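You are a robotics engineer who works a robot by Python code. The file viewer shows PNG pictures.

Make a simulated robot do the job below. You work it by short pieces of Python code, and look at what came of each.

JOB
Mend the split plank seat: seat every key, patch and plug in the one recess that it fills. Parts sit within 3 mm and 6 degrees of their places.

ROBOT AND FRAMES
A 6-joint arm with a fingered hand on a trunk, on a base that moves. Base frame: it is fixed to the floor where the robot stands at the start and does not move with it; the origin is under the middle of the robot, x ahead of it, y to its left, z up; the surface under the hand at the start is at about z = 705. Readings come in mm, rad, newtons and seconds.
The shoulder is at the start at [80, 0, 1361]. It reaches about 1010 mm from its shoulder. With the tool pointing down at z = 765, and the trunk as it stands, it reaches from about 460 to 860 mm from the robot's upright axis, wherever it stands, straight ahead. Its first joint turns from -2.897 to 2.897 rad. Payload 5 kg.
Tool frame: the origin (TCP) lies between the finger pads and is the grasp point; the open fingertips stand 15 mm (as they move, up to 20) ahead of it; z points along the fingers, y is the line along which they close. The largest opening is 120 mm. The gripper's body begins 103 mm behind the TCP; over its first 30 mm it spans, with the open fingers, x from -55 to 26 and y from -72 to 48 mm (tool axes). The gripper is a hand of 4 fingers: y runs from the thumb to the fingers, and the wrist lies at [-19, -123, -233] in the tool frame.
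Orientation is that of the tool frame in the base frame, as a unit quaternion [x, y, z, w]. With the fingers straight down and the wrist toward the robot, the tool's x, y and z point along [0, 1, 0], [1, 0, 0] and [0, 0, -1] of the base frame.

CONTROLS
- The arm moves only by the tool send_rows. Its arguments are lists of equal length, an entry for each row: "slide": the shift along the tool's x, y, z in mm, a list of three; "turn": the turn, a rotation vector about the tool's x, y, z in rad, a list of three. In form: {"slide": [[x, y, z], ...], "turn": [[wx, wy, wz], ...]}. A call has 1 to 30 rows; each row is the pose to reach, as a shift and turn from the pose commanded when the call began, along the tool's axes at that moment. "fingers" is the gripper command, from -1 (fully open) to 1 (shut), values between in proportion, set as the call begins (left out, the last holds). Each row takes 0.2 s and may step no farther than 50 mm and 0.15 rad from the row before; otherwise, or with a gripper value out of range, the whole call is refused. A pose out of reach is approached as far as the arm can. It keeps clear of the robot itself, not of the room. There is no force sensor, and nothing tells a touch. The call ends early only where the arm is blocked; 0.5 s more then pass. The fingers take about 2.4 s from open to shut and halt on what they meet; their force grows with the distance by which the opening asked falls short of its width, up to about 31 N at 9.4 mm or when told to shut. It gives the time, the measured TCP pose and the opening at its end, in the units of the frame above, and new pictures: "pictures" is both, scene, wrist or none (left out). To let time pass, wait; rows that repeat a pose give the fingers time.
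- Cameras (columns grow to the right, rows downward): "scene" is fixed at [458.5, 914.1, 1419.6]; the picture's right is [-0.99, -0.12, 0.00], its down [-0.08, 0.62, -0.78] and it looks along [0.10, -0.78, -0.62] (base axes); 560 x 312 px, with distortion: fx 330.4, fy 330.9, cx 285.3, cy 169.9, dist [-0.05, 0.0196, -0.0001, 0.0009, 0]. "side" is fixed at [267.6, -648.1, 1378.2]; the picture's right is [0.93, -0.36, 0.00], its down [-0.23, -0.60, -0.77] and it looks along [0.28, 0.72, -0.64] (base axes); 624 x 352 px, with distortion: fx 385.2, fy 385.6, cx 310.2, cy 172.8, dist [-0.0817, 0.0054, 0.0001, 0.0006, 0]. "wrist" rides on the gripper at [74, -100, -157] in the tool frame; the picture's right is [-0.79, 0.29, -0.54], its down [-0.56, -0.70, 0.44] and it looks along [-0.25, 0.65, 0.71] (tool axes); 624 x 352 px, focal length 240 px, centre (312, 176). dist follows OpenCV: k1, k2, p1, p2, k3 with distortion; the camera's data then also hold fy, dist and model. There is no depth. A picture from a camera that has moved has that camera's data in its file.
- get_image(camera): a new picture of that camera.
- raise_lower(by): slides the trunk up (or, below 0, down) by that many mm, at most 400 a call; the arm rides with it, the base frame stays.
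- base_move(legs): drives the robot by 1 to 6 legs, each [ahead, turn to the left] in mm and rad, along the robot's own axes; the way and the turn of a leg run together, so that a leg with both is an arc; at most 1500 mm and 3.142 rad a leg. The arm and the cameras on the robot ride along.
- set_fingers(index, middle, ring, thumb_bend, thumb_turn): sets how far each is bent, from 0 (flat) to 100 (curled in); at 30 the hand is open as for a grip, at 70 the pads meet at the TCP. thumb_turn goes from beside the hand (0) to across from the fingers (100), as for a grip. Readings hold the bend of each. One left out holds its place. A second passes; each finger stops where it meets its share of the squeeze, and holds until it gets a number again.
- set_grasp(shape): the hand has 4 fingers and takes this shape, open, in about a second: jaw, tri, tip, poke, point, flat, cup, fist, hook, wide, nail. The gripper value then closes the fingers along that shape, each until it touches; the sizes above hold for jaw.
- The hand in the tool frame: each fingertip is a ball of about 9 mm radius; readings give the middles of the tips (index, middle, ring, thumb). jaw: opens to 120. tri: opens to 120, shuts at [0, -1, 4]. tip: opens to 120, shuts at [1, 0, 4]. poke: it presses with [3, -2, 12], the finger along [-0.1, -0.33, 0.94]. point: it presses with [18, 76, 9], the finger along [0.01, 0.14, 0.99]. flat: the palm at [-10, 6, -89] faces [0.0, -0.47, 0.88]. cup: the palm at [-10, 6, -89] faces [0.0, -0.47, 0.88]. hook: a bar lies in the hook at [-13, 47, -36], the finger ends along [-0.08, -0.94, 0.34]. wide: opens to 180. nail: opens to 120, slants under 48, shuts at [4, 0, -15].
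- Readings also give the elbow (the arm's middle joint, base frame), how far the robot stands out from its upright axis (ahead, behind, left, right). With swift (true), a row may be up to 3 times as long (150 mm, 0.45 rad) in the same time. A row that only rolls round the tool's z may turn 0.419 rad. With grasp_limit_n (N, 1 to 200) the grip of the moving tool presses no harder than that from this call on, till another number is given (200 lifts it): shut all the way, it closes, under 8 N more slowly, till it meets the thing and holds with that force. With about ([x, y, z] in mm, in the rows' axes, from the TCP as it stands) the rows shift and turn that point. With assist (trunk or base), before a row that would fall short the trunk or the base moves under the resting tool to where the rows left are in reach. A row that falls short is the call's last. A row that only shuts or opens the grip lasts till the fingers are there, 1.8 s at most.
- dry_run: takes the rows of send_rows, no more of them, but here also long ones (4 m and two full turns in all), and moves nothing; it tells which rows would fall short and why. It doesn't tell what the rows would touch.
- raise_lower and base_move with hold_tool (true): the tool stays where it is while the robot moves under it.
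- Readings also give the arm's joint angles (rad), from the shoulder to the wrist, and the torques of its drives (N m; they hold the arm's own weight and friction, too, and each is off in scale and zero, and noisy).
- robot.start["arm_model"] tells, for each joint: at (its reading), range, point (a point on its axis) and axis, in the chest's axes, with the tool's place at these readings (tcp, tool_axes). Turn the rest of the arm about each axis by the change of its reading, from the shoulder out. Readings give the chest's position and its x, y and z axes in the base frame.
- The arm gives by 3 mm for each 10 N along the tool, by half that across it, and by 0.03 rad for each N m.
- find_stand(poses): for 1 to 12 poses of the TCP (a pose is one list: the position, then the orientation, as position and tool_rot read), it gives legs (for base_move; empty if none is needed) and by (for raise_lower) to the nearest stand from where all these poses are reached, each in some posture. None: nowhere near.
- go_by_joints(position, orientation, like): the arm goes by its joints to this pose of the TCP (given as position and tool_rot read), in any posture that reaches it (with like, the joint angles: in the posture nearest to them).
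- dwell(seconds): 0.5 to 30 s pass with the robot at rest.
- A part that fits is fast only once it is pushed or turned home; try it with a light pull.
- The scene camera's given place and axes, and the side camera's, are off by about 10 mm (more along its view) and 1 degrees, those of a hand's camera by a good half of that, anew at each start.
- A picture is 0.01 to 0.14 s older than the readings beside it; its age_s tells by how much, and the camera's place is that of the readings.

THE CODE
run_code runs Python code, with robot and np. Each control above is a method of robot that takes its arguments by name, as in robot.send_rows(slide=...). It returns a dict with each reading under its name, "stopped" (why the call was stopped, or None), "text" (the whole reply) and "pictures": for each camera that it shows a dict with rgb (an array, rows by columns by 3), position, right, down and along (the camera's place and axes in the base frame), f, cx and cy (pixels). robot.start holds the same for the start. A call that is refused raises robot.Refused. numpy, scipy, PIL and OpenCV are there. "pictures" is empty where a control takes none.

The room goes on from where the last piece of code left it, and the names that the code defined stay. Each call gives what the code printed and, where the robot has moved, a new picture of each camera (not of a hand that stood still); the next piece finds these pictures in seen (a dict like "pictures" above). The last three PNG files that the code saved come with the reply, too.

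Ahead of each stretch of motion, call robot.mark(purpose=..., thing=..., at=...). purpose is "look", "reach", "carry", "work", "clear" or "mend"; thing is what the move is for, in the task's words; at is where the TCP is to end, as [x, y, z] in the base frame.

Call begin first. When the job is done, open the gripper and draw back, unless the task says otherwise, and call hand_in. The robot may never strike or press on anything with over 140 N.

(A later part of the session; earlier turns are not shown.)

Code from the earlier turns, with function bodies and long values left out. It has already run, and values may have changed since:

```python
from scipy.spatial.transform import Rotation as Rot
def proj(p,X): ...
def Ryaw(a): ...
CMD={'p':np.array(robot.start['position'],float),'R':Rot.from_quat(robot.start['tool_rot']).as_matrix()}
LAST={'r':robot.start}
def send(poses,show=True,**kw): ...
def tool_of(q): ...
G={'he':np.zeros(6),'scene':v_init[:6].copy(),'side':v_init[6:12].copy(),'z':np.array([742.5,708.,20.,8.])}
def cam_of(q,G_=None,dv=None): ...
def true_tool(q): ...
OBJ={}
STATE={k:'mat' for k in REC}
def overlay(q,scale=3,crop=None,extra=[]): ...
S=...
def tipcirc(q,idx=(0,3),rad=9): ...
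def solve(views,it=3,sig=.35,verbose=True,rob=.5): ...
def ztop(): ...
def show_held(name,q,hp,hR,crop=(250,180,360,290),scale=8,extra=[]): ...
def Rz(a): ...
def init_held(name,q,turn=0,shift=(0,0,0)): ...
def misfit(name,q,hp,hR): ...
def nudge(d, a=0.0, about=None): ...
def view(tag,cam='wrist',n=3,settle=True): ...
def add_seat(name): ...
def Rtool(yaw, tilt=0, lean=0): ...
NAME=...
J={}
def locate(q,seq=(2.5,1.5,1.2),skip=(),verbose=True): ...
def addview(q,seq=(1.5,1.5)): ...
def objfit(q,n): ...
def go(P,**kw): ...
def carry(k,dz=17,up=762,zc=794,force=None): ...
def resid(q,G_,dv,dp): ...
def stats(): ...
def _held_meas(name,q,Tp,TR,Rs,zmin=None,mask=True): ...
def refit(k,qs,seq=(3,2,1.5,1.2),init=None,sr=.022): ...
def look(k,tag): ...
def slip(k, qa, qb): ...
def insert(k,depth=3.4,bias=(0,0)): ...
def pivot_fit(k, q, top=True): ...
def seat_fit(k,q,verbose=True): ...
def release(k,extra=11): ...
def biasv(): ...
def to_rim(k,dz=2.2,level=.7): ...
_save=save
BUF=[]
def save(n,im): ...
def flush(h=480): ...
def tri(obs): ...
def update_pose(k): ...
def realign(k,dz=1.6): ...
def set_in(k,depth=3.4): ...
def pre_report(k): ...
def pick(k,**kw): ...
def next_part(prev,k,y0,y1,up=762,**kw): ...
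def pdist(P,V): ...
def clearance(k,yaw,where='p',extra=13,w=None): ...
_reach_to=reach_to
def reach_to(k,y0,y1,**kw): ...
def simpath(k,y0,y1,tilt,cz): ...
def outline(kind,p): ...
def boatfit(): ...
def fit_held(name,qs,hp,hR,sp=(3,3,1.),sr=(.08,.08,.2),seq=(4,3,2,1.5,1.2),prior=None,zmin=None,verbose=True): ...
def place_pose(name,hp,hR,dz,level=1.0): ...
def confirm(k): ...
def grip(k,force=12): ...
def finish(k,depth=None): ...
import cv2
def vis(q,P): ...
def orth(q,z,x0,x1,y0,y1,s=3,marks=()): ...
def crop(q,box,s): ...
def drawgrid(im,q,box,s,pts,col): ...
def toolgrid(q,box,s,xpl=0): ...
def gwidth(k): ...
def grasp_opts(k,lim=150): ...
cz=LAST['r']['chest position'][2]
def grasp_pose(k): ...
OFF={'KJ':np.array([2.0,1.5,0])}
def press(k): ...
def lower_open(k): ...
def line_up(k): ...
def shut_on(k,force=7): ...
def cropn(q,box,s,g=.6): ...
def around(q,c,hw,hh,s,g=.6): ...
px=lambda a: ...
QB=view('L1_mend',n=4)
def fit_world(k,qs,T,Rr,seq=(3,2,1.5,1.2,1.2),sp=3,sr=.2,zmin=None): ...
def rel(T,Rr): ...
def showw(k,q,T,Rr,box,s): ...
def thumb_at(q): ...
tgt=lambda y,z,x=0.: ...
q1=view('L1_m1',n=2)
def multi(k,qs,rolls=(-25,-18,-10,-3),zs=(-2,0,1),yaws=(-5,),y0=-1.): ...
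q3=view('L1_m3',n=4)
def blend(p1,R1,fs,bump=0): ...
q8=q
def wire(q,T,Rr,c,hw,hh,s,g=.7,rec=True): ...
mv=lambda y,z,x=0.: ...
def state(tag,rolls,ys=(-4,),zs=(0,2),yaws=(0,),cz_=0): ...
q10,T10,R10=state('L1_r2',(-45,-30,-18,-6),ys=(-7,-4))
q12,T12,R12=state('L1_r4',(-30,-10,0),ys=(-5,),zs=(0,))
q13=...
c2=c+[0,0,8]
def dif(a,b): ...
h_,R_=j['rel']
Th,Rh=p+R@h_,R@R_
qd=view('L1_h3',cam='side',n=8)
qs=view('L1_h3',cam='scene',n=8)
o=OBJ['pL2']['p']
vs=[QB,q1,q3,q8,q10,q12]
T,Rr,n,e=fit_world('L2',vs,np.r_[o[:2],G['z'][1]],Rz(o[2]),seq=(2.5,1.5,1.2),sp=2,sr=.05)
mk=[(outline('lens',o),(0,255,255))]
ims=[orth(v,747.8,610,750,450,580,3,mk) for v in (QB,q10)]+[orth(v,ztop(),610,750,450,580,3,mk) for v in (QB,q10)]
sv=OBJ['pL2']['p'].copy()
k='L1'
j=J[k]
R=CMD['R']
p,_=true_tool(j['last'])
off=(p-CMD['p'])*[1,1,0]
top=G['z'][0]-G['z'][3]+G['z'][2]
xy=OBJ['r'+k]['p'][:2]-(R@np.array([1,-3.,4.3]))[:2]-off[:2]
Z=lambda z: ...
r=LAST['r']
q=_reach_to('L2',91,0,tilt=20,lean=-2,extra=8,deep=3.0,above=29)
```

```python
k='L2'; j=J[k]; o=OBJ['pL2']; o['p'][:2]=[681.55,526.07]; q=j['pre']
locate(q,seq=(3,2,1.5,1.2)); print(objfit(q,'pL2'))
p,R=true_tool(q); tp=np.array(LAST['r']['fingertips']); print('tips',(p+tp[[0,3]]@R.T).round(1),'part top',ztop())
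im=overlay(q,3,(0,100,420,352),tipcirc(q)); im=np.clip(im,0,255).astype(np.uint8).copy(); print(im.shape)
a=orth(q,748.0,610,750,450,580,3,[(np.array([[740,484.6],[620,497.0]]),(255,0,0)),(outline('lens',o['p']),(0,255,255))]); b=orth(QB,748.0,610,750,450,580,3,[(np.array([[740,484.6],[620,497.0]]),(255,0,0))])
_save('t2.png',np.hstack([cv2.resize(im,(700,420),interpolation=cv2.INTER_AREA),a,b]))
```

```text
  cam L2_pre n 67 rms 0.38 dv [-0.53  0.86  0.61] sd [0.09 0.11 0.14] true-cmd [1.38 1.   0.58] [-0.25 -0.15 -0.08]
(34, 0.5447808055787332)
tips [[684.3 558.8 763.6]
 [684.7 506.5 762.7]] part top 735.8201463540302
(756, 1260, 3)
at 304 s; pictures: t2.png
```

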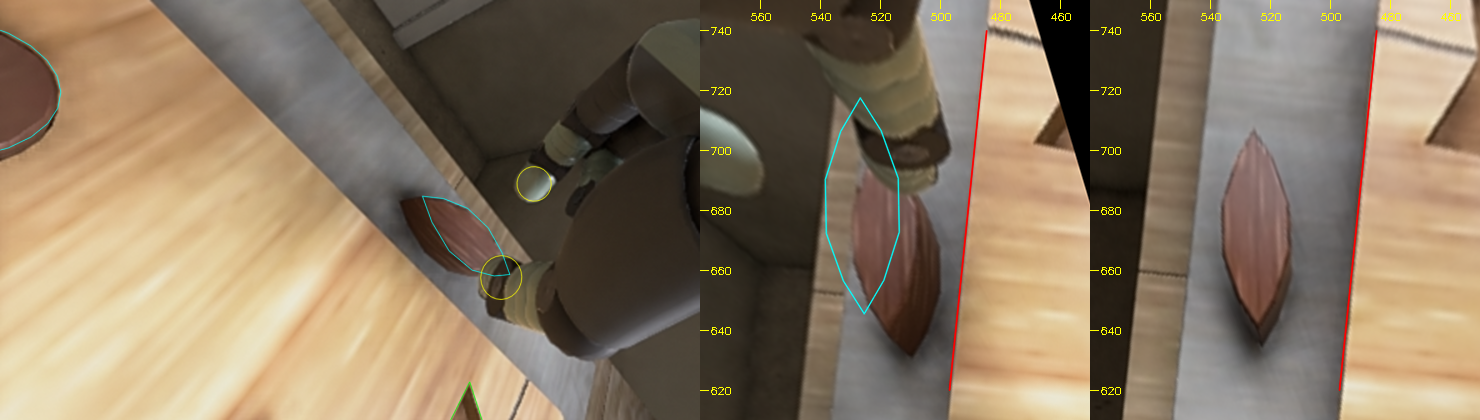

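```python
robot.mark(purpose='work',thing=NAME[k]+': slide it out from the plank to make room for the thumb',at=(CMD['p']+[-2.9,13,-20]).tolist())
p1=CMD['p']+[-2.9,.7,-20.1]; p0=CMD['p'].copy(); Rc=CMD['R'].copy()
go([(np.r_[(p0+(p1-p0)*a)[:2],p0[2]+(p1-p0)[2]*b],Rc) for a,b in((.6,.28),(1,.68),(1,.9),(1,1))])
q=view('L2_gap',n=3); locate(q,seq=(2.5,1.5,1.2)); print(objfit(q,'pL2'))
p,R=true_tool(q); tp=np.array(LAST['r']['fingertips']); tw=p+tp[[0,3]]@R.T; print('tips',tw.round(1),tp[[0,3]].tolist(),LAST['r']['joint torques'])
_save('t2.png',cv2.resize(np.clip(overlay(q,5,(200,150,400,330),tipcirc(q)),0,255).astype(np.uint8),(800,720),interpolation=cv2.INTER_AREA))
```

```text
cam L2_gap n 54 rms 0.49 dv [-1.34  0.37  0.64] sd [0.1  0.11 0.13] true-cmd [1.5  0.59 0.31] [-0.29 -0.06 -0.15]
(25, 0.6599083836579177)
tips [[681.5 559.1 743.2]
 [681.9 506.8 742.4]] [[-0.8, 25.3, 4.5], [0.0, -27.0, 3.5]] [0.18, 31.69, -0.01, 10.43, 1.03, 1.08, 0.07]
at 305 s; pictures: scene, wrist, side, t2.png
```

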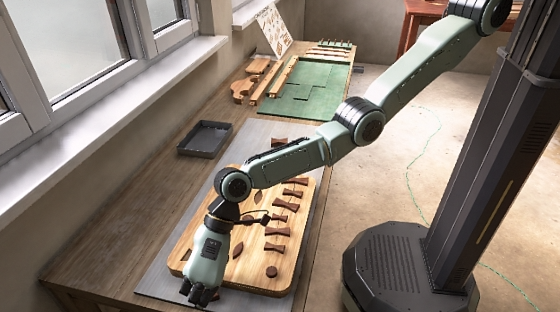

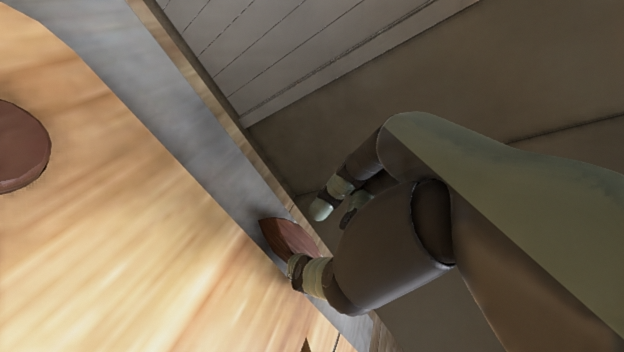

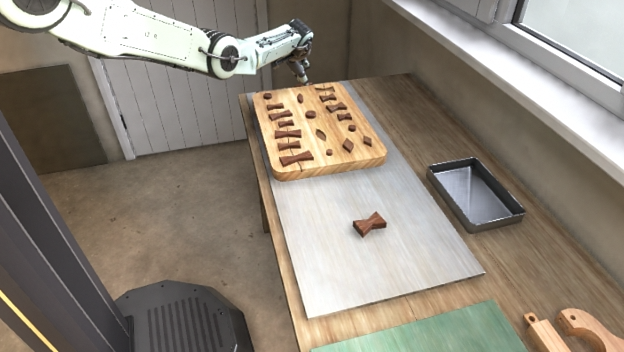

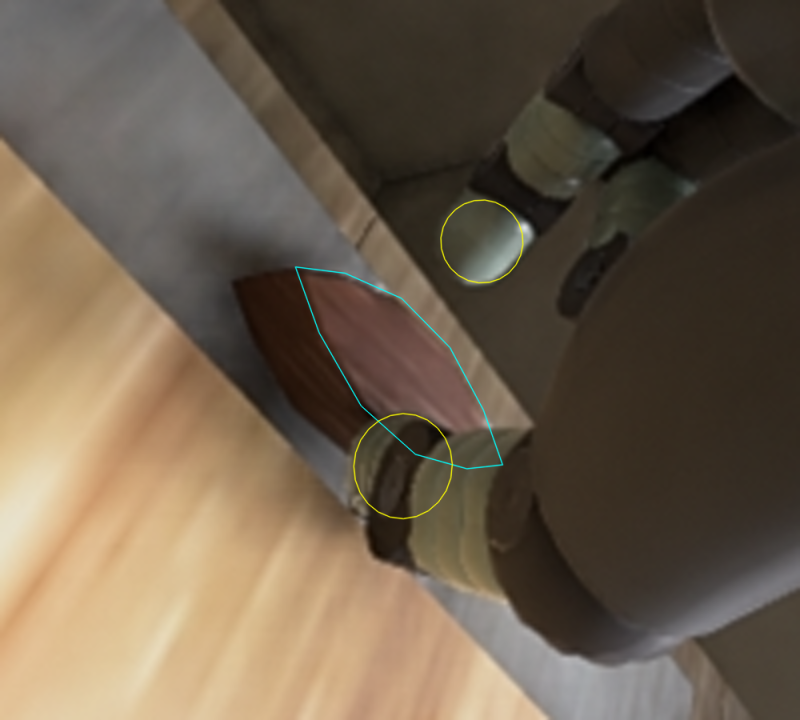

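```python
qgap=q; p0=CMD['p'].copy()
go([(p0+[0,y,z],Rc) for y,z in((2,-.5),(6,-.6),(10.5,-.5),(13.3,-.4))])
q=view('L2_out',n=4); q['dv']=qgap['dv'].copy(); 
p,R=true_tool(q); q['held']=(k,R.T@(np.r_[681.6,537,G['z'][1]]-p),R.T@Rz(o['p'][2])); locate(q,skip=('pL2',),seq=(2.5,1.5,1.2))
res=[]
for dy in (0,4,8,11,13):
    for a in(-.1,0,.1):
        T,Rr,n,e=fit_world(k,[q],np.r_[681.6,526+dy,G['z'][1]],Rz(o['p'][2]+a),seq=(3,2,1.5,1.2),sp=np.array([2,3,.1]),sr=np.array([.02,.02,.15]))
        M=q['HM']; ee=((proj(cam_of(q),M[:,:3]@Rr.T+T)-M[:,3:5])*M[:,5:7]).sum(1); res.append(((M[:,7]*np.exp(-.5*(ee/.4)**2)).sum(),T,Rr,n,e))
res.sort(key=lambda r:-r[0])
for r in res[:3]: print(round(r[0],1),r[1].round(1),np.degrees(Rot.from_matrix(r[2]).as_euler('xyz')).round(1),r[3],round(r[4],2))
TL,RL=res[0][1:3]; p,R=true_tool(q); tp=np.array(LAST['r']['fingertips']); print('tips',(p+tp[[0,3]]@R.T).round(1))
qs=view('L2_out',cam='scene',n=6); c3=TL+[0,0,12]
_save('t2.png',np.hstack([wire(q,TL,RL,c3,45,45,8,rec=False),wire(qs,TL,RL,c3,24,24,15,rec=False)]))
```

```text
no landmarks
63.8 [683.1 538.7 716.6] [  -0.1    0.6 -179.4] 96 0.32
63.8 [683.1 538.7 716.6] [  -0.2    0.6 -179.4] 96 0.33
63.8 [683.1 538.6 716.6] [  -0.1    0.6 -179.4] 96 0.32
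tips [[682.9 571.6 742.2]
 [683.2 519.3 741.5]]
Traceback (most recent call last):
  File "code120", line 14, in <module>
    _save('t2.png',np.hstack([wire(q,TL,RL,c3,45,45,8,rec=False),wire(qs,TL,RL,c3,24,24,15,rec=False)]))
                   ~~~~~~~~~^^^^^^^^^^^^^^^^^^^^^^^^^^^^^^^^^^^^^^^^^^^^^^^^^^^^^^^^^^^^^^^^^^^^^^^^^^^
ValueError: all the input array dimensions except for the concatenation axis must match exactly, but along dimension 0, the array at index 0 has size 720 and the array at index 1 has size 555
at 306 s; pictures: scene, wrist, side
```

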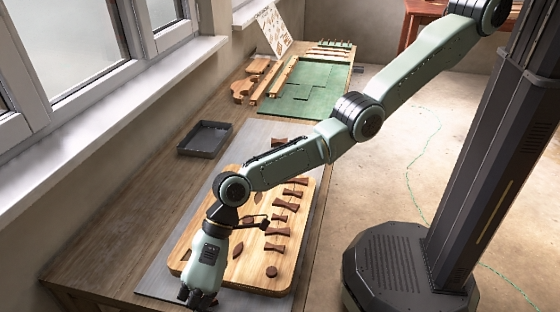

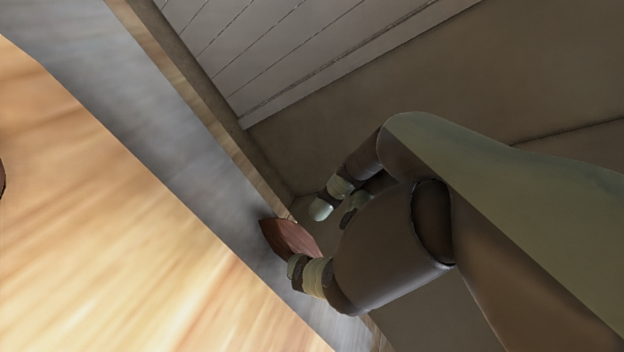

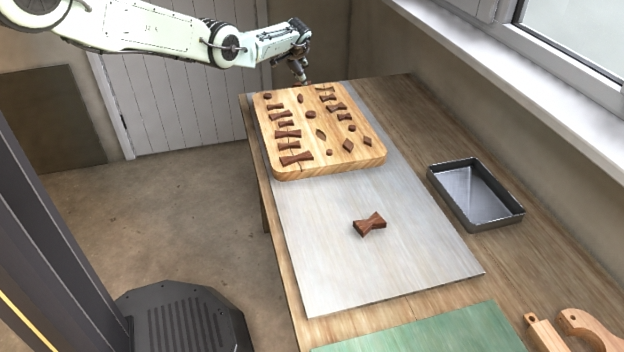

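```python
o['p'][:3]=[682.3,539.3,np.radians(-179.4)]
p0=CMD['p'].copy(); robot.mark(purpose='reach',thing=NAME[k],at=(p0+[0,-6,-8.8]).tolist())
go([(p0+[x,y,z],Rc) for x,y,z in((0,-3,-.2),(-.2,-5.4,-3.6),(-.3,-6,-7.2),(-.3,-6,-8.8))])
qo=view('L2_open',n=4); p,R=true_tool(qo); qo['dv']=np.r_[R.T@(CMD['p']+[1.5,.6,.3]-p),qgap['dv'][3:]]; locate(qo,skip=('pL2',),seq=(2.5,1.5,1.2))
T,Rr,n,e=fit_world(k,[qo],np.r_[o['p'][:2],G['z'][1]],Rz(o['p'][2]),seq=(3,2,1.5,1.2),sp=np.array([2,3,.1]),sr=np.array([.02,.02,.15]))
print(T.round(1),np.degrees(Rot.from_matrix(Rr).as_euler('xyz')).round(1),n,round(e,2))
p,R=true_tool(qo); tp=np.array(LAST['r']['fingertips']); print('tips - top centre',(p+tp[[0,3]]@R.T-T-[0,0,G['z'][2]]).round(1),tp[[0,3]].tolist())
a=orth(qo,748.0,570,750,450,580,4,[(np.array([[740,484.6],[580,501.1]]),(255,0,0))])
_save('t2.png',np.hstack([wire(qo,T,Rr,T+[0,0,12],45,45,8,rec=False),a]))
```

```text
cam L2_open n 12 rms 0.43 dv [-0.54  1.43  0.03] sd [0.3  0.3  0.51] true-cmd [ 1.14  1.3  -0.03] [-0.12 -0.06 -0.04]
[681.2 540.4 716.6] [  -0.4   -0.2 -178.4] 98 0.29
tips - top centre [[ -0.4  26.7  -2.1]
 [  0.1 -25.6  -3. ]] [[-0.8, 25.3, 4.5], [0.0, -27.0, 3.5]]
at 308 s; pictures: scene, wrist, side, t2.png
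```

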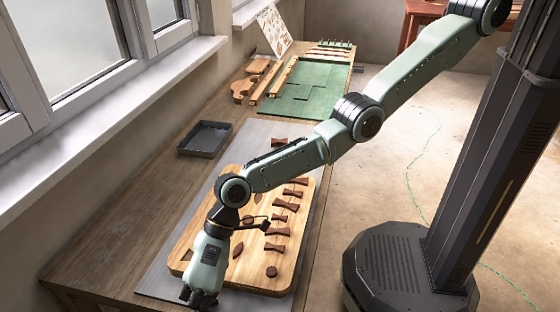

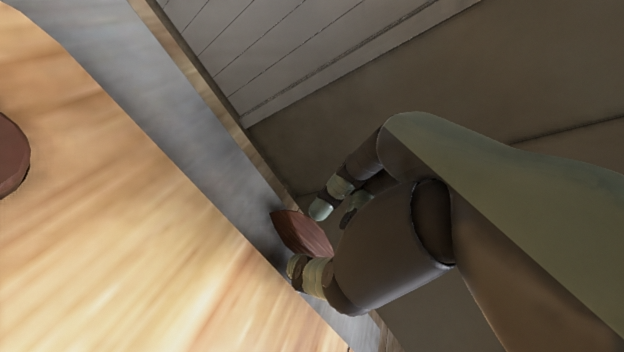

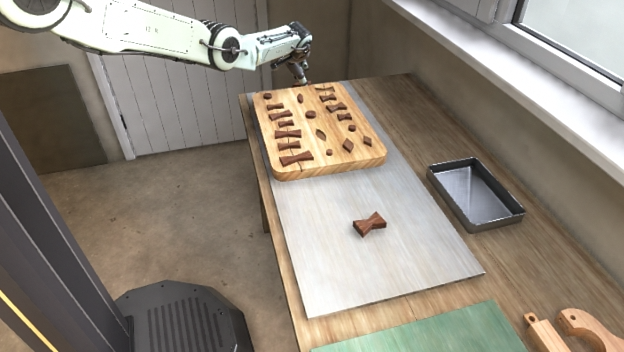

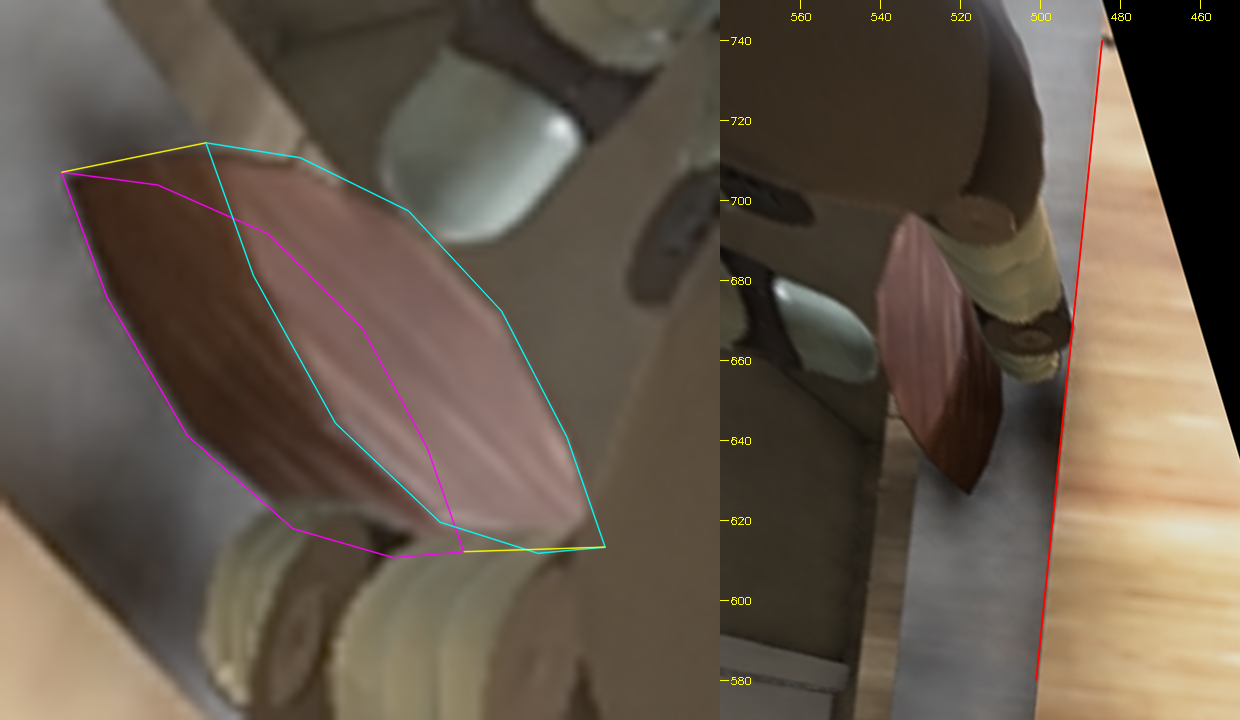

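```python
o['p'][:3]=[*T[:2],np.arctan2(Rr[1,0],Rr[0,0])]; z0,Rh=init_held(k,qo)
r=send([nudge([0,0,0])],fingers=1,grasp_limit_n=12,show=False); STATE[k]='hand'
q=view(k+'_shut',n=4); q['dv']=qo['dv'].copy(); q['held']=(k,z0,Rh); tp=np.array(r['fingertips']); print(r['width'],tp[[0,3]].tolist(),z0.round(2))
hp,hR=fit_held(k,[q],z0+[0,((tp[0,1]+tp[3,1])/2-z0[1])*.7,0],Rh,sp=(2,3,.25),sr=(.04,.04,.15)); j.update(hp=hp,hR=hR,hz=z0.copy(),Rpri=hR,shut=q)
BUF.clear(); save('b.png',show_held(k,q,hp,hR,(235,175,365,305),7))
L_=Ryaw(0).T@Rtool(0,20,-2)@hR
if r['width']>18 and np.degrees(np.arccos(abs(L_[2,2])))<4: carry(k,up=776)
flush(650)
```

```text
21.5 [[2.2, 16.7, 3.6], [0.3, -21.3, 3.0]] [ 5.13 -1.91 19.57]
held [ 4.63 -1.84 19.9 ] tilt/turn [ 0.3 -0.6 -2.4] n 89 rms 0.23
  cam L2_hover n 556 rms 0.46 dv [1.99 0.73 1.16] sd [0.03 0.05 0.09] true-cmd [ 5.07  1.23 -1.04] [-0.24  0.25 -0.07]
held [ 4.18 -1.84 19.94] tilt/turn [ 0.8 -0.5 -1.5] n 89 rms 0.25
held [ 4.36 -1.89 19.86] tilt/turn [ 0.9 -0.5 -1.6] n 89 rms 0.24
part - recess [ 4.62  0.8  16.12] turn deg -0.85 lean deg (x,y) [0.1 1. ]
  width 21.5 rec [614.04 197.65  -1.58  73.19  24.94   0.  ] (10, 1.9428608585355278)
at 313 s; pictures: scene, wrist, side, s.png
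```

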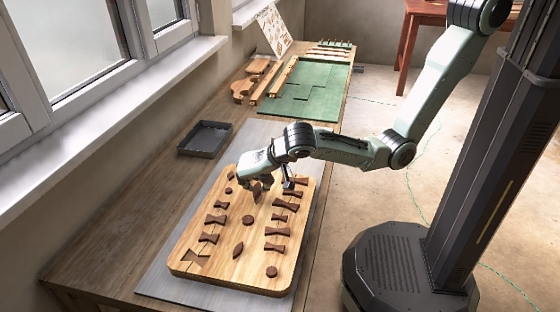

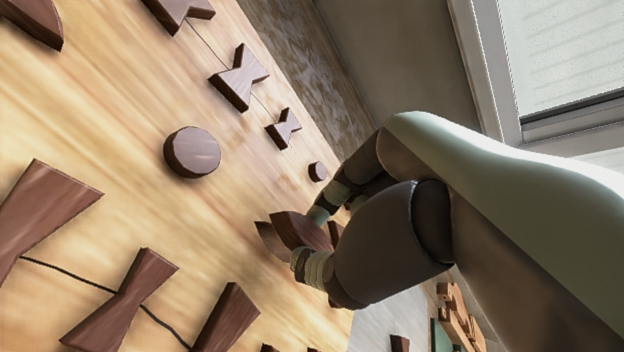

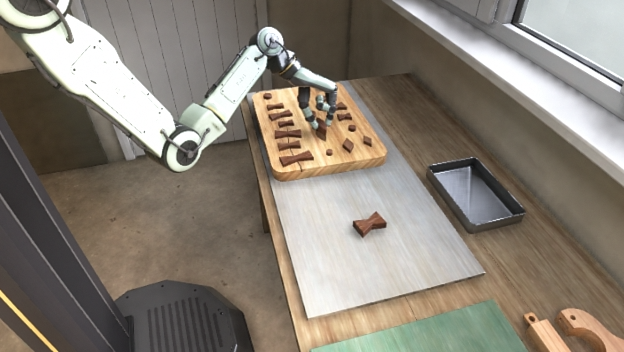

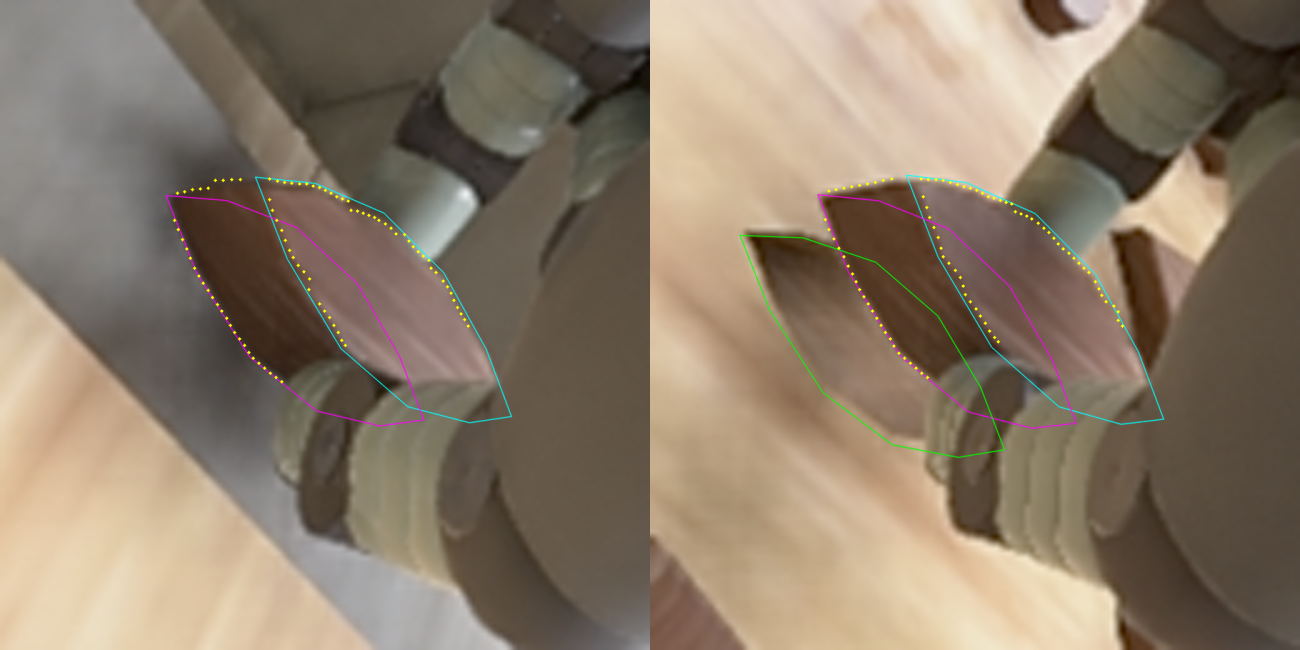

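```python
q=j['hover']; print(LAST['r']['position'],CMD['p'].round(1),q['dv'].round(3),[ (n,len(r)) for n,r in q['M']])
for n in OBJ:
    if n[0] in 'sr' and any(m==n for m,_ in q['M']): print(n,objfit(q,n),end='; ')
im=np.clip(overlay(q,3,(0,0,624,352)),0,255).astype(np.uint8); _save('t2.png',im)
```

```text
[617.4, 200.2, 785.3] [615.6 200.1 785.3] [ 1.705  0.266  1.02   0.001 -0.002 -0.002] [('rL2', 10), ('pKD', 10), ('sKE', 60), ('sKB', 49), ('sC4', 62), ('sC2', 29), ('sKH', 57), ('sKC', 92), ('sKA', 144), ('sKG', 93), ('sL1', 12)]
rL2 (10, 1.9428608585355278); sKE (60, 0.20517214279670545); sKB (49, 0.4164578114505341); sC4 (62, 1.2203225956604553); sC2 (29, 0.7643911216196009); sKH (57, 0.7453388347118325); sKC (92, 0.35615208813668275); sKA (144, 0.35265365988701913); sKG (93, 0.4968970143180384); sL1 (12, 0.3658730023657951);
at 313 s; pictures: t2.png
```

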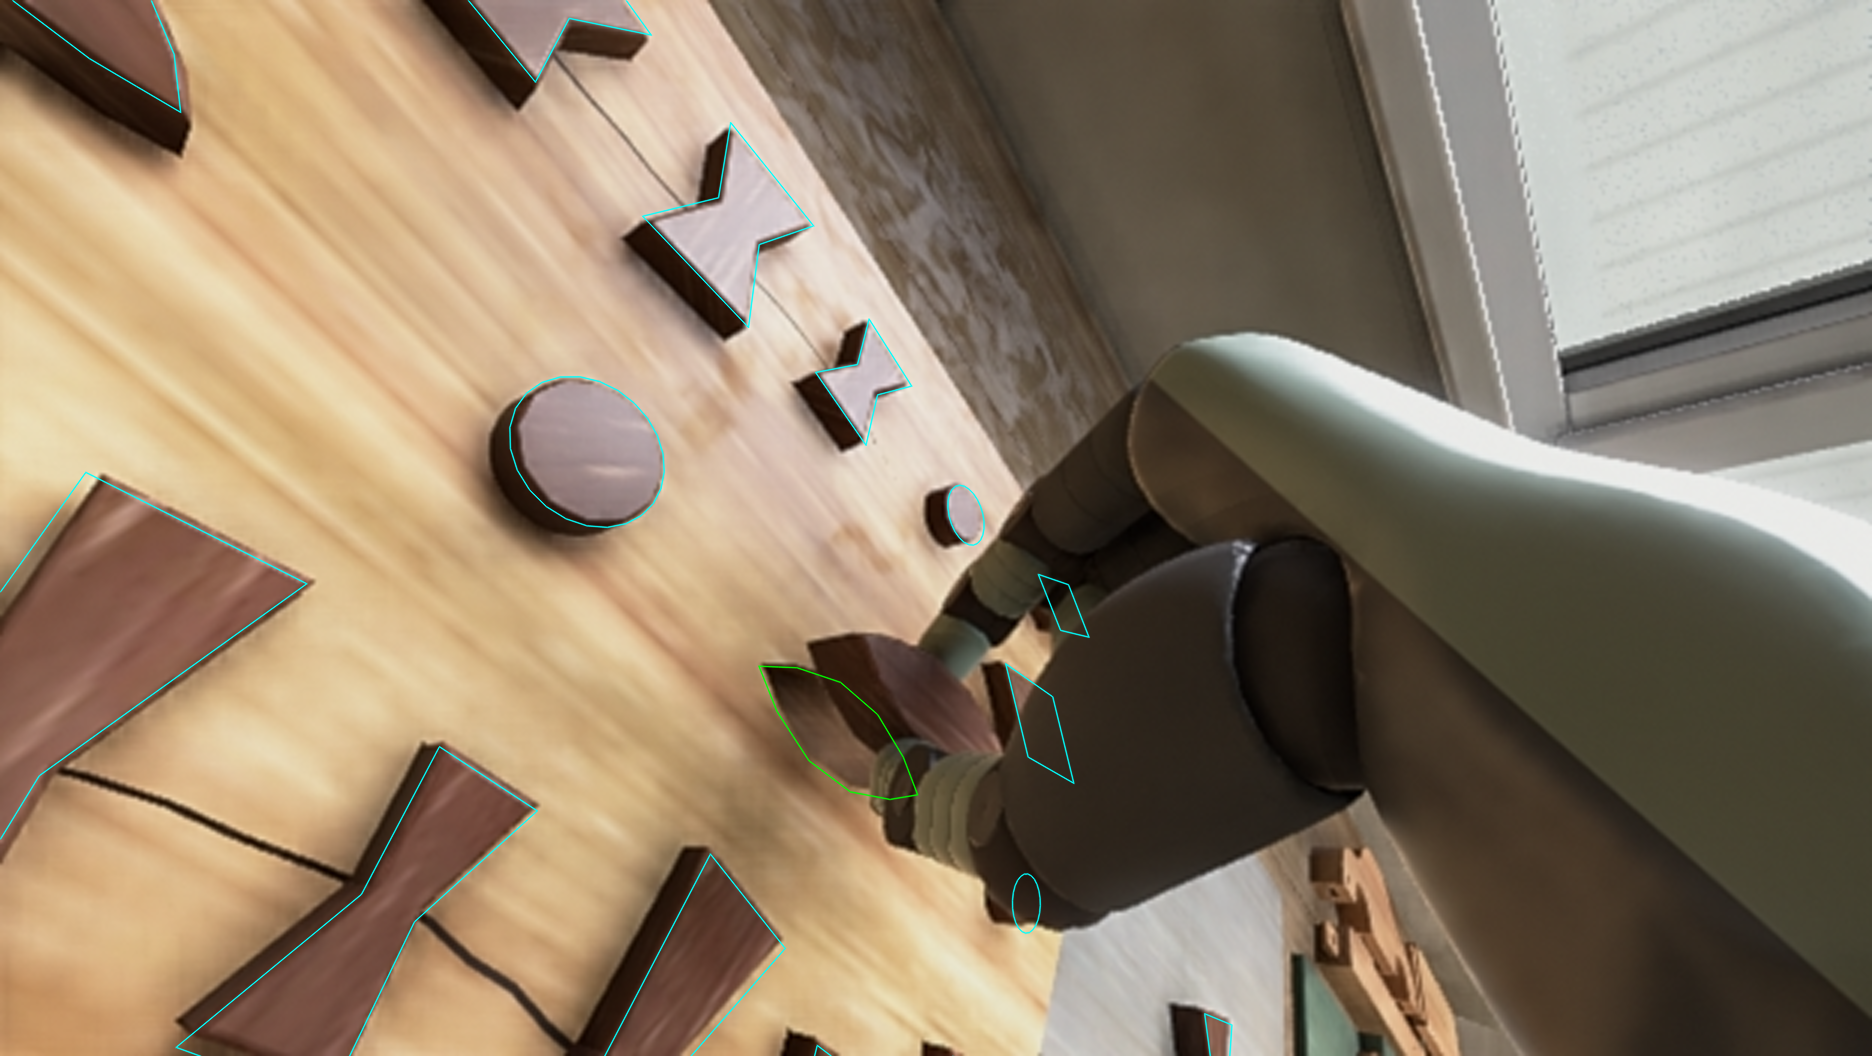

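```python
def relocate(q,starts=None,skip=()):
    p,R=tool_of(q); best=None
    for b in (starts or [(0,0,0),(1.5,1,0),(1.5,-1,0),(-1,1,0),(-1,-1,0),(0,2.5,0),(0,0,1.5),(0,0,-1.5)]):
        q['dv']=np.r_[R.T@np.array(b,float),0,0,0]; locate(q,seq=(4.5,3,2,1.5,1.2),verbose=False,skip=skip)
        e=resid(q,G,q['dv'],np.zeros(6)); w=np.concatenate([r[:,7] for n,r in q['M']]); sc=(w*np.exp(-.5*(e/.35)**2)).sum()
        print(b,round(sc),len(e),(true_tool(q)[0]-CMD['p']).round(2),end=' | ')
        if best is None or sc>best[0]: best=(sc,q['dv'].copy())
    q['dv']=best[1]; print(); locate(q,seq=(1.5,1.2),skip=skip)
print(S[-1]['tag']); S.pop(); solve(S,2,verbose=False); print(OBJ['rL2']['p'].round(2))
relocate(q)
for n in OBJ:
    if n[0] in 'sr' and any(m==n for m,_ in q['M']): print(n,np.round(objfit(q,n),2),end='; ')
im=np.clip(overlay(q,3,(0,0,624,352)),0,255).astype(np.uint8); _save('t2.png',im[:,:1300])
```

```text
L2_hover
[614.2  197.74  -1.58  73.23  24.96   0.  ]
(0, 0, 0) 322 668 [2.9  1.81 0.18] | (1.5, 1, 0) 322 668 [2.9  1.81 0.18] | (1.5, -1, 0) 322 667 [2.9  1.81 0.18] | (-1, 1, 0) 321 668 [2.91 1.81 0.18] | (-1, -1, 0) 322 668 [2.9  1.81 0.18] | (0, 2.5, 0) 321 668 [2.91 1.81 0.18] | (0, 0, 1.5) 321 668 [2.91 1.81 0.18] | (0, 0, -1.5) 322 668 [2.9  1.81 0.18] | 
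  cam L2_hover n 668 rms 0.36 dv [ 2.01 -1.43 -0.21] sd [0.02 0.04 0.06] true-cmd [2.9  1.81 0.18] [-0.28  0.2  -0.33]
rL2 [11.    0.19]; sKE [85.    0.31]; sKB [49.    0.27]; sC4 [64.    0.32]; sC2 [30.    0.22]; sKH [59.    0.61]; sKC [107.     0.39]; sKA [146.     0.31]; sKG [90.    0.54]; sL1 [13.    0.69];
at 313 s; pictures: t2.png
```

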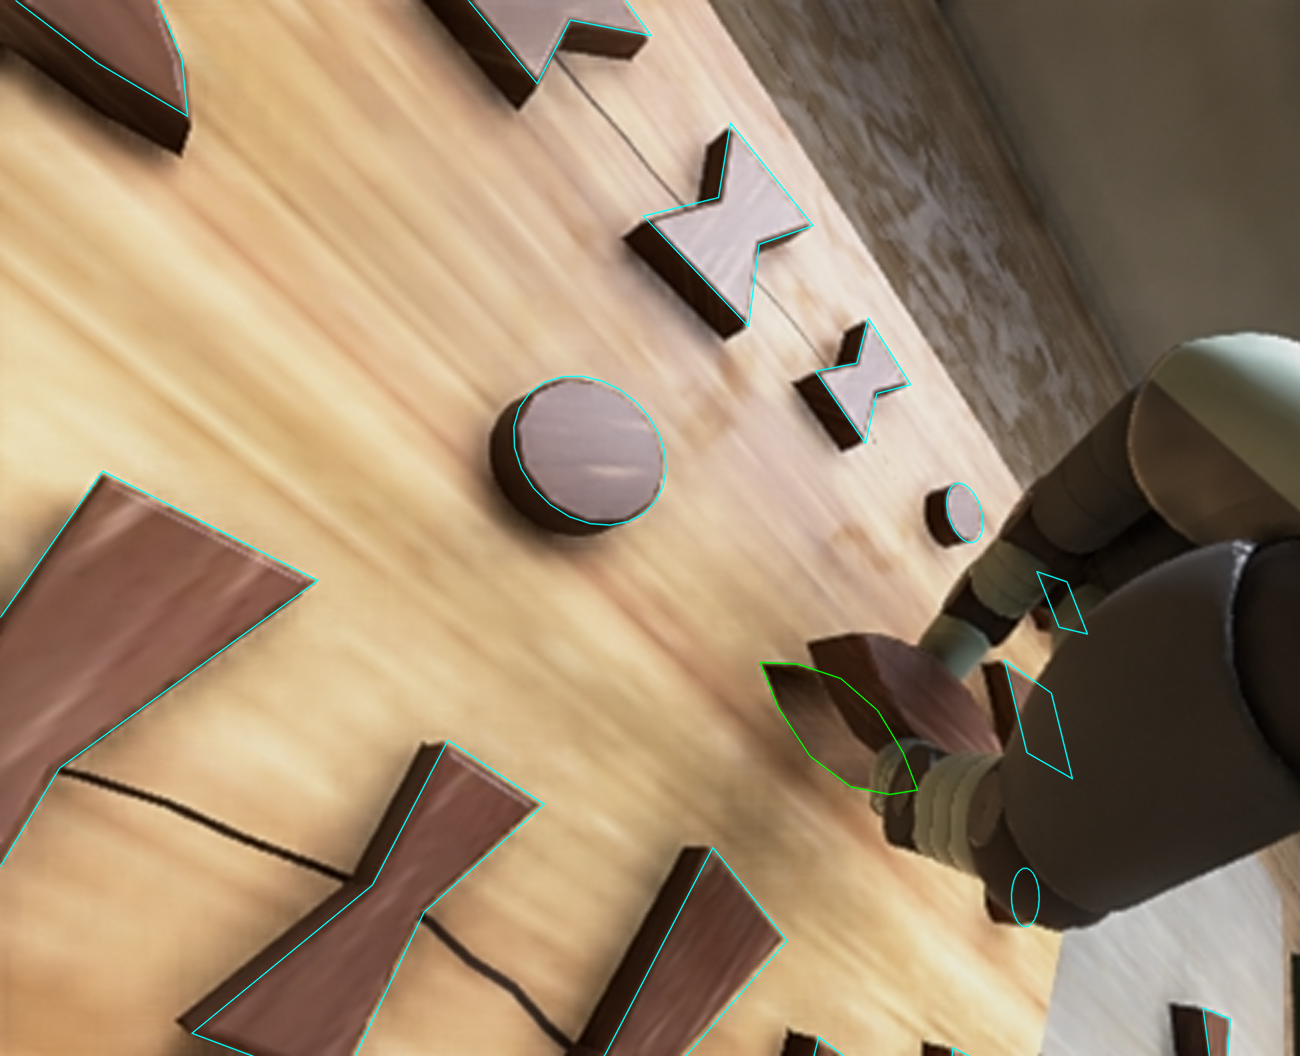

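```python
_locate0=locate
def locate(q,seq=(2.5,1.5,1.2),skip=(),verbose=True):
    if 'dv' not in q: seq=(4.5,3)+tuple(seq)
    return _locate0(q,seq=seq,skip=skip,verbose=verbose)
addview(q); j['hp'],j['hR']=refit(k,[q],(2,1.5,1.2)); q['held']=(k,j['hp'],j['hR']); misfit(k,q,j['hp'],j['hR']); print(OBJ['rL2']['p'].round(2),objfit(q,'rL2'))
hp2,hR2=fit_held(k,[q],j['hp'],j['hR'],sp=(3,3,3),sr=(.03,.04,.1),seq=(1.5,1.2,1.2)); fit_held(k,[q],j['hp'],j['hR'],sp=(.01,.01,.01),sr=(.001,.001,.001),seq=(1.2,),verbose=False)
p,R=true_tool(q); Th,Rh=p+R@j['hp'],R@j['hR']; c2=Th+[0,0,4]
qd=view('L2_h',cam='side',n=8); qs=view('L2_h',cam='scene',n=8)
_save('t2.png',np.hstack([show_held(k,q,j['hp'],j['hR'],(250,190,340,280),8)[:,:720],wire(qd,Th,Rh,c2,15,18,20),wire(qs,Th,Rh,c2,15,18,20)]))
```

```text
held [ 4.18 -1.95 19.93] tilt/turn [ 0.9 -0.5 -1.5] n 89 rms 0.24
part - recess [ 2.93  1.18 17.12] turn deg -1.09 lean deg (x,y) [0. 1.]
[614.12 197.51  -1.58  73.18  24.95   0.  ] (11, 0.19981564527395979)
held [ 3.97 -1.56 20.62] tilt/turn [ 1.1 -0.3 -1.6] n 90 rms 0.19
at 313 s; pictures: t2.png
```

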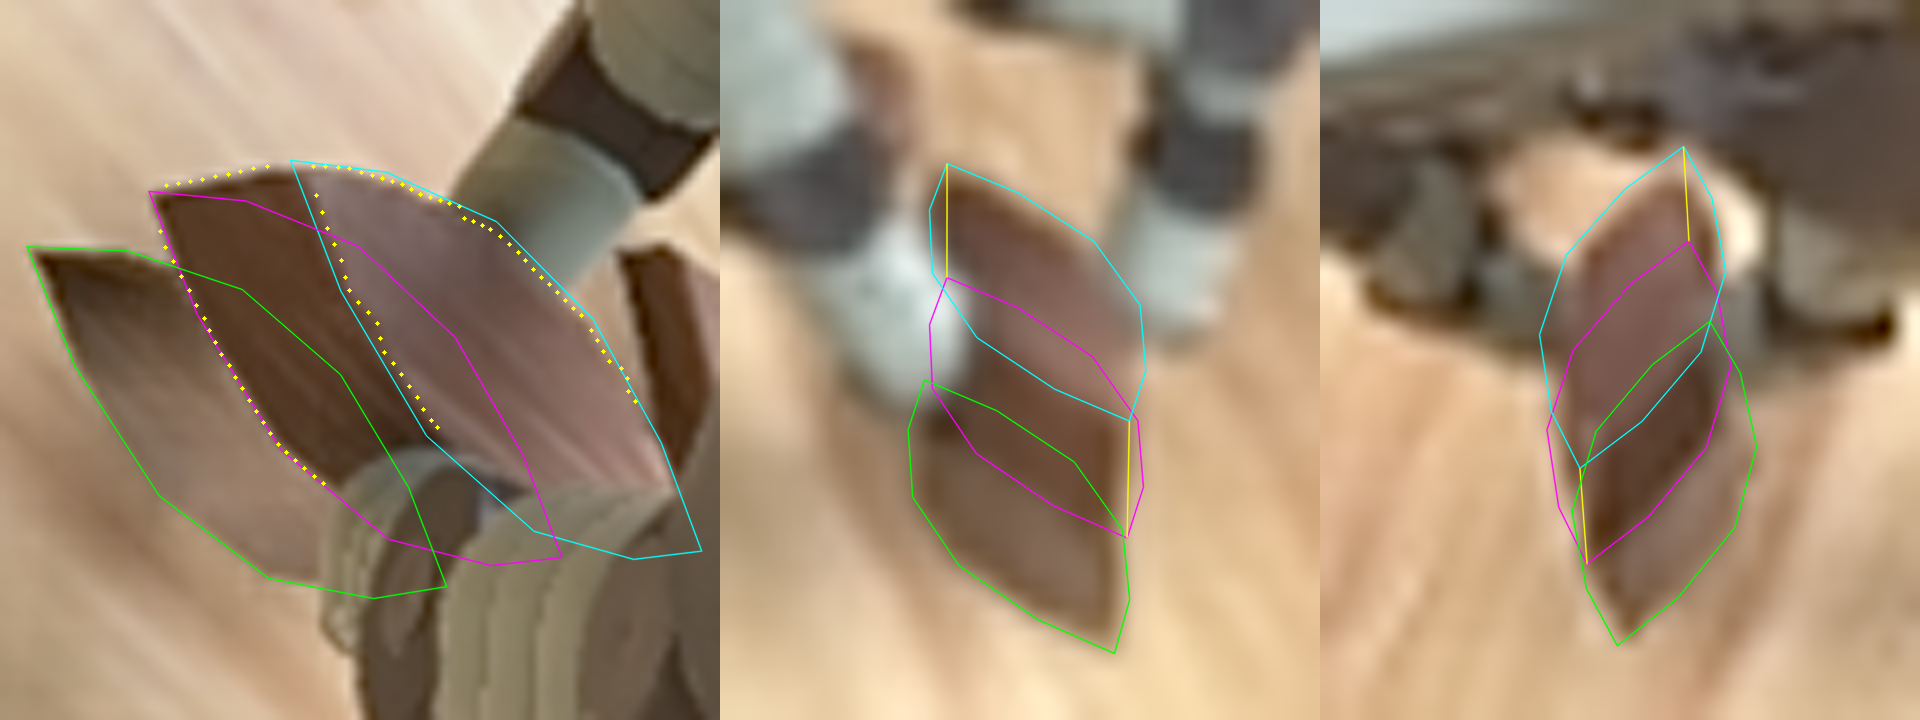

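```python
try:
    T3,R3,n,e=fit_world(k,[q,qd,qs],Th,Rh,seq=(1.5,1.2,1.2),sp=2,sr=.03); print('3 cams',(R.T@(T3-p)).round(2),n,round(e,2),[len(v['HM']) for v in(q,qd,qs)])
except Exception as ex: print(ex)
j['hp']=j['hp']+.4*(hp2-j['hp']); print(j['hp']); q['held']=(k,j['hp'],j['hR'])
d,a=to_rim(k,dz=2.4); BUF.clear()
q=j['last']; p,R=true_tool(q); Th,Rh=p+R@j['hp'],R@j['hR']; print(biasv(),objfit(q,'rL2'))
qd=view('L2_h',cam='side',n=8); qs=view('L2_h',cam='scene',n=8)
_save('t2.png',np.hstack([show_held(k,q,j['hp'],j['hR'],(250,190,340,280),8)[:,:720],wire(qd,Th,Rh,c2,15,18,20),wire(qs,Th,Rh,c2,15,18,20)]))
```

```text
3 cams [ 4.19 -2.35 19.57] 161 0.33 [89, 31, 41]
[ 4.094 -1.795 20.206]
  cam L2_rim n 662 rms 0.3 dv [ 1.19 -0.   -0.5 ] sd [0.02 0.03 0.05] true-cmd [1.92 0.97 0.52] [-0.49  0.01 -0.41]
part - recess [-0.85 -0.86  2.75] turn deg -0.02 lean deg (x,y) [-0.4  0.5]
  slip px [0.58, -0.27, 1.39] torque 19.93 9.84
[ 0.242 -0.287  0.   ] (0, 9)
at 314 s; pictures: scene, wrist, side, t2.png
```

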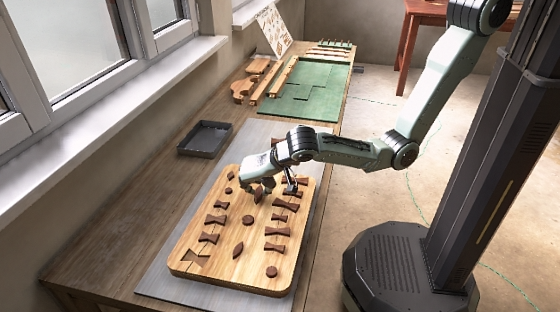

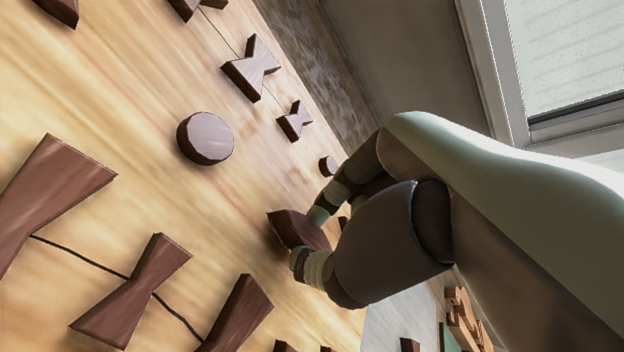

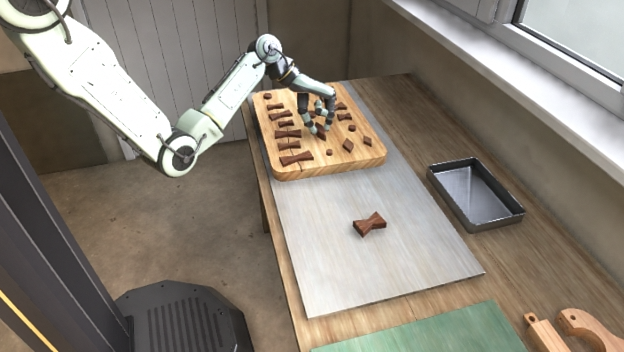

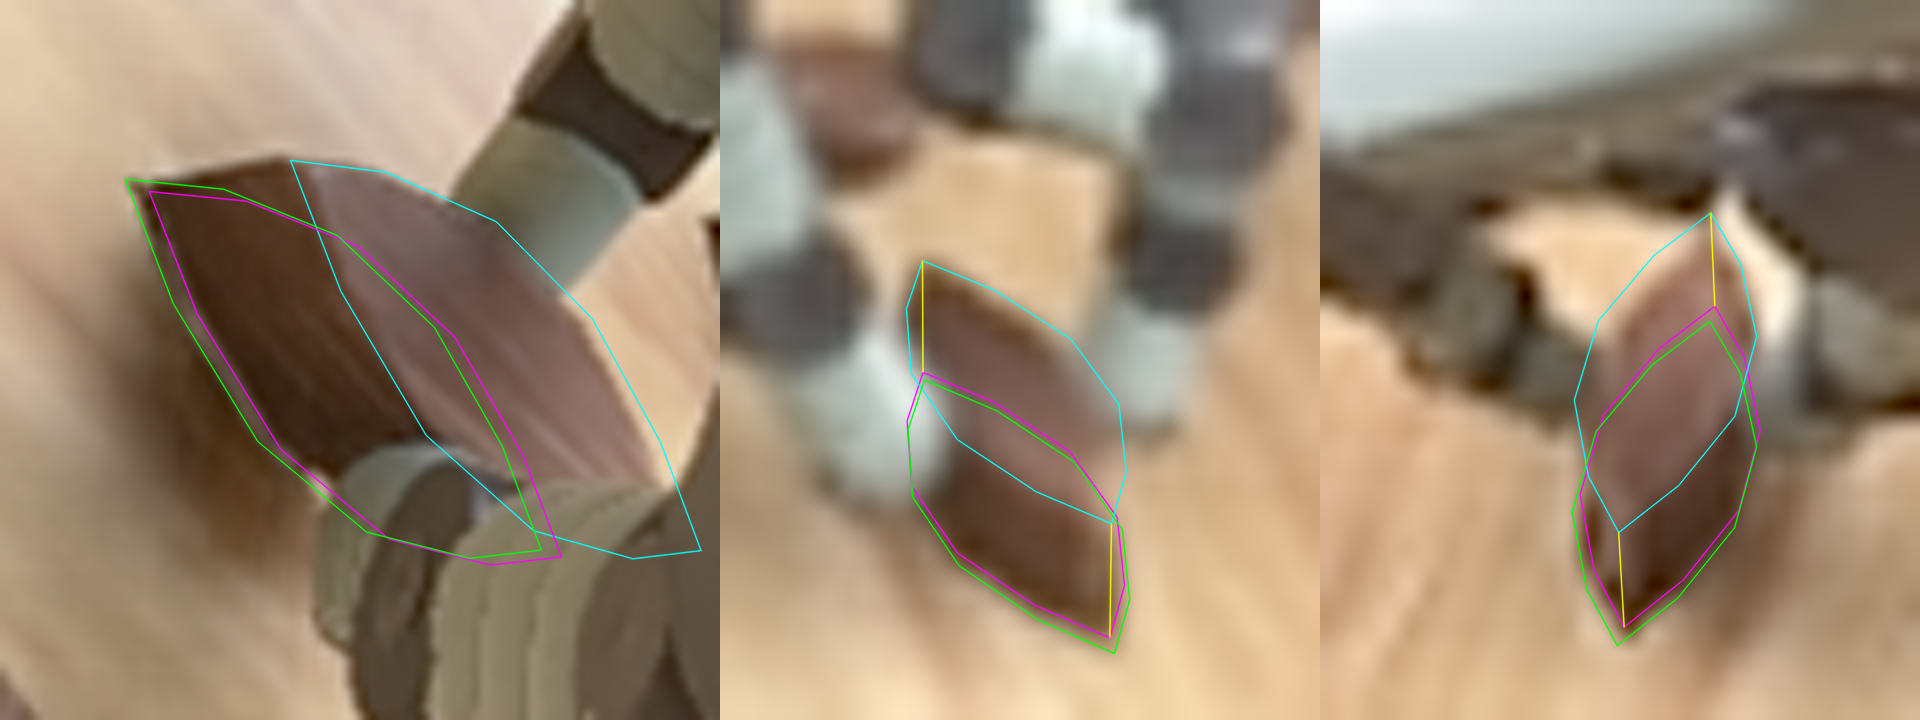

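```python
j['hp']=np.array([4.15,-1.95,19.95]); print(LAST['r']['fingertips'],LAST['r']['width'])
d,a=update_pose(k); print(j['hp'])
p,R=true_tool(q); Th,Rh=p+R@j['hp'],R@j['hR']
q['toponly']=True
hp3,hR3=fit_held(k,[q],j['hp'],j['hR'],sp=(2,2,.1),sr=(.02,.03,.1),seq=(1.5,1.2,1.2)); misfit(k,q,hp3,hR3)
_save('t2.png',np.hstack([show_held(k,q,j['hp'],j['hR'],(250,190,340,280),8)[:,:720],wire(qd,Th,Rh,c2,15,18,20),wire(qs,Th,Rh,c2,15,18,20)]))
```

```text
[[2.2, 16.7, 3.6], [-11.8, -1.5, -67.9], [-33.2, -5.2, -78.2], [0.8, -20.9, 3.1]] 21.5
  turned in the pinch by [0.2 0.3 0.9] shift [ 0.86 -0.04 -0.31]
part - recess [-1.02  0.2   2.97] turn deg -0.96 lean deg (x,y) [-0.4  0.2]
[ 5.01  -1.978 19.633]
held [ 4.55 -2.06 19.8 ] tilt/turn [ 0.9 -0.5  0.2] n 60 rms 0.23
part - recess [-1.12 -0.29  2.97] turn deg -1.68 lean deg (x,y) [-0.4  0.5]
at 314 s; pictures: t2.png
```

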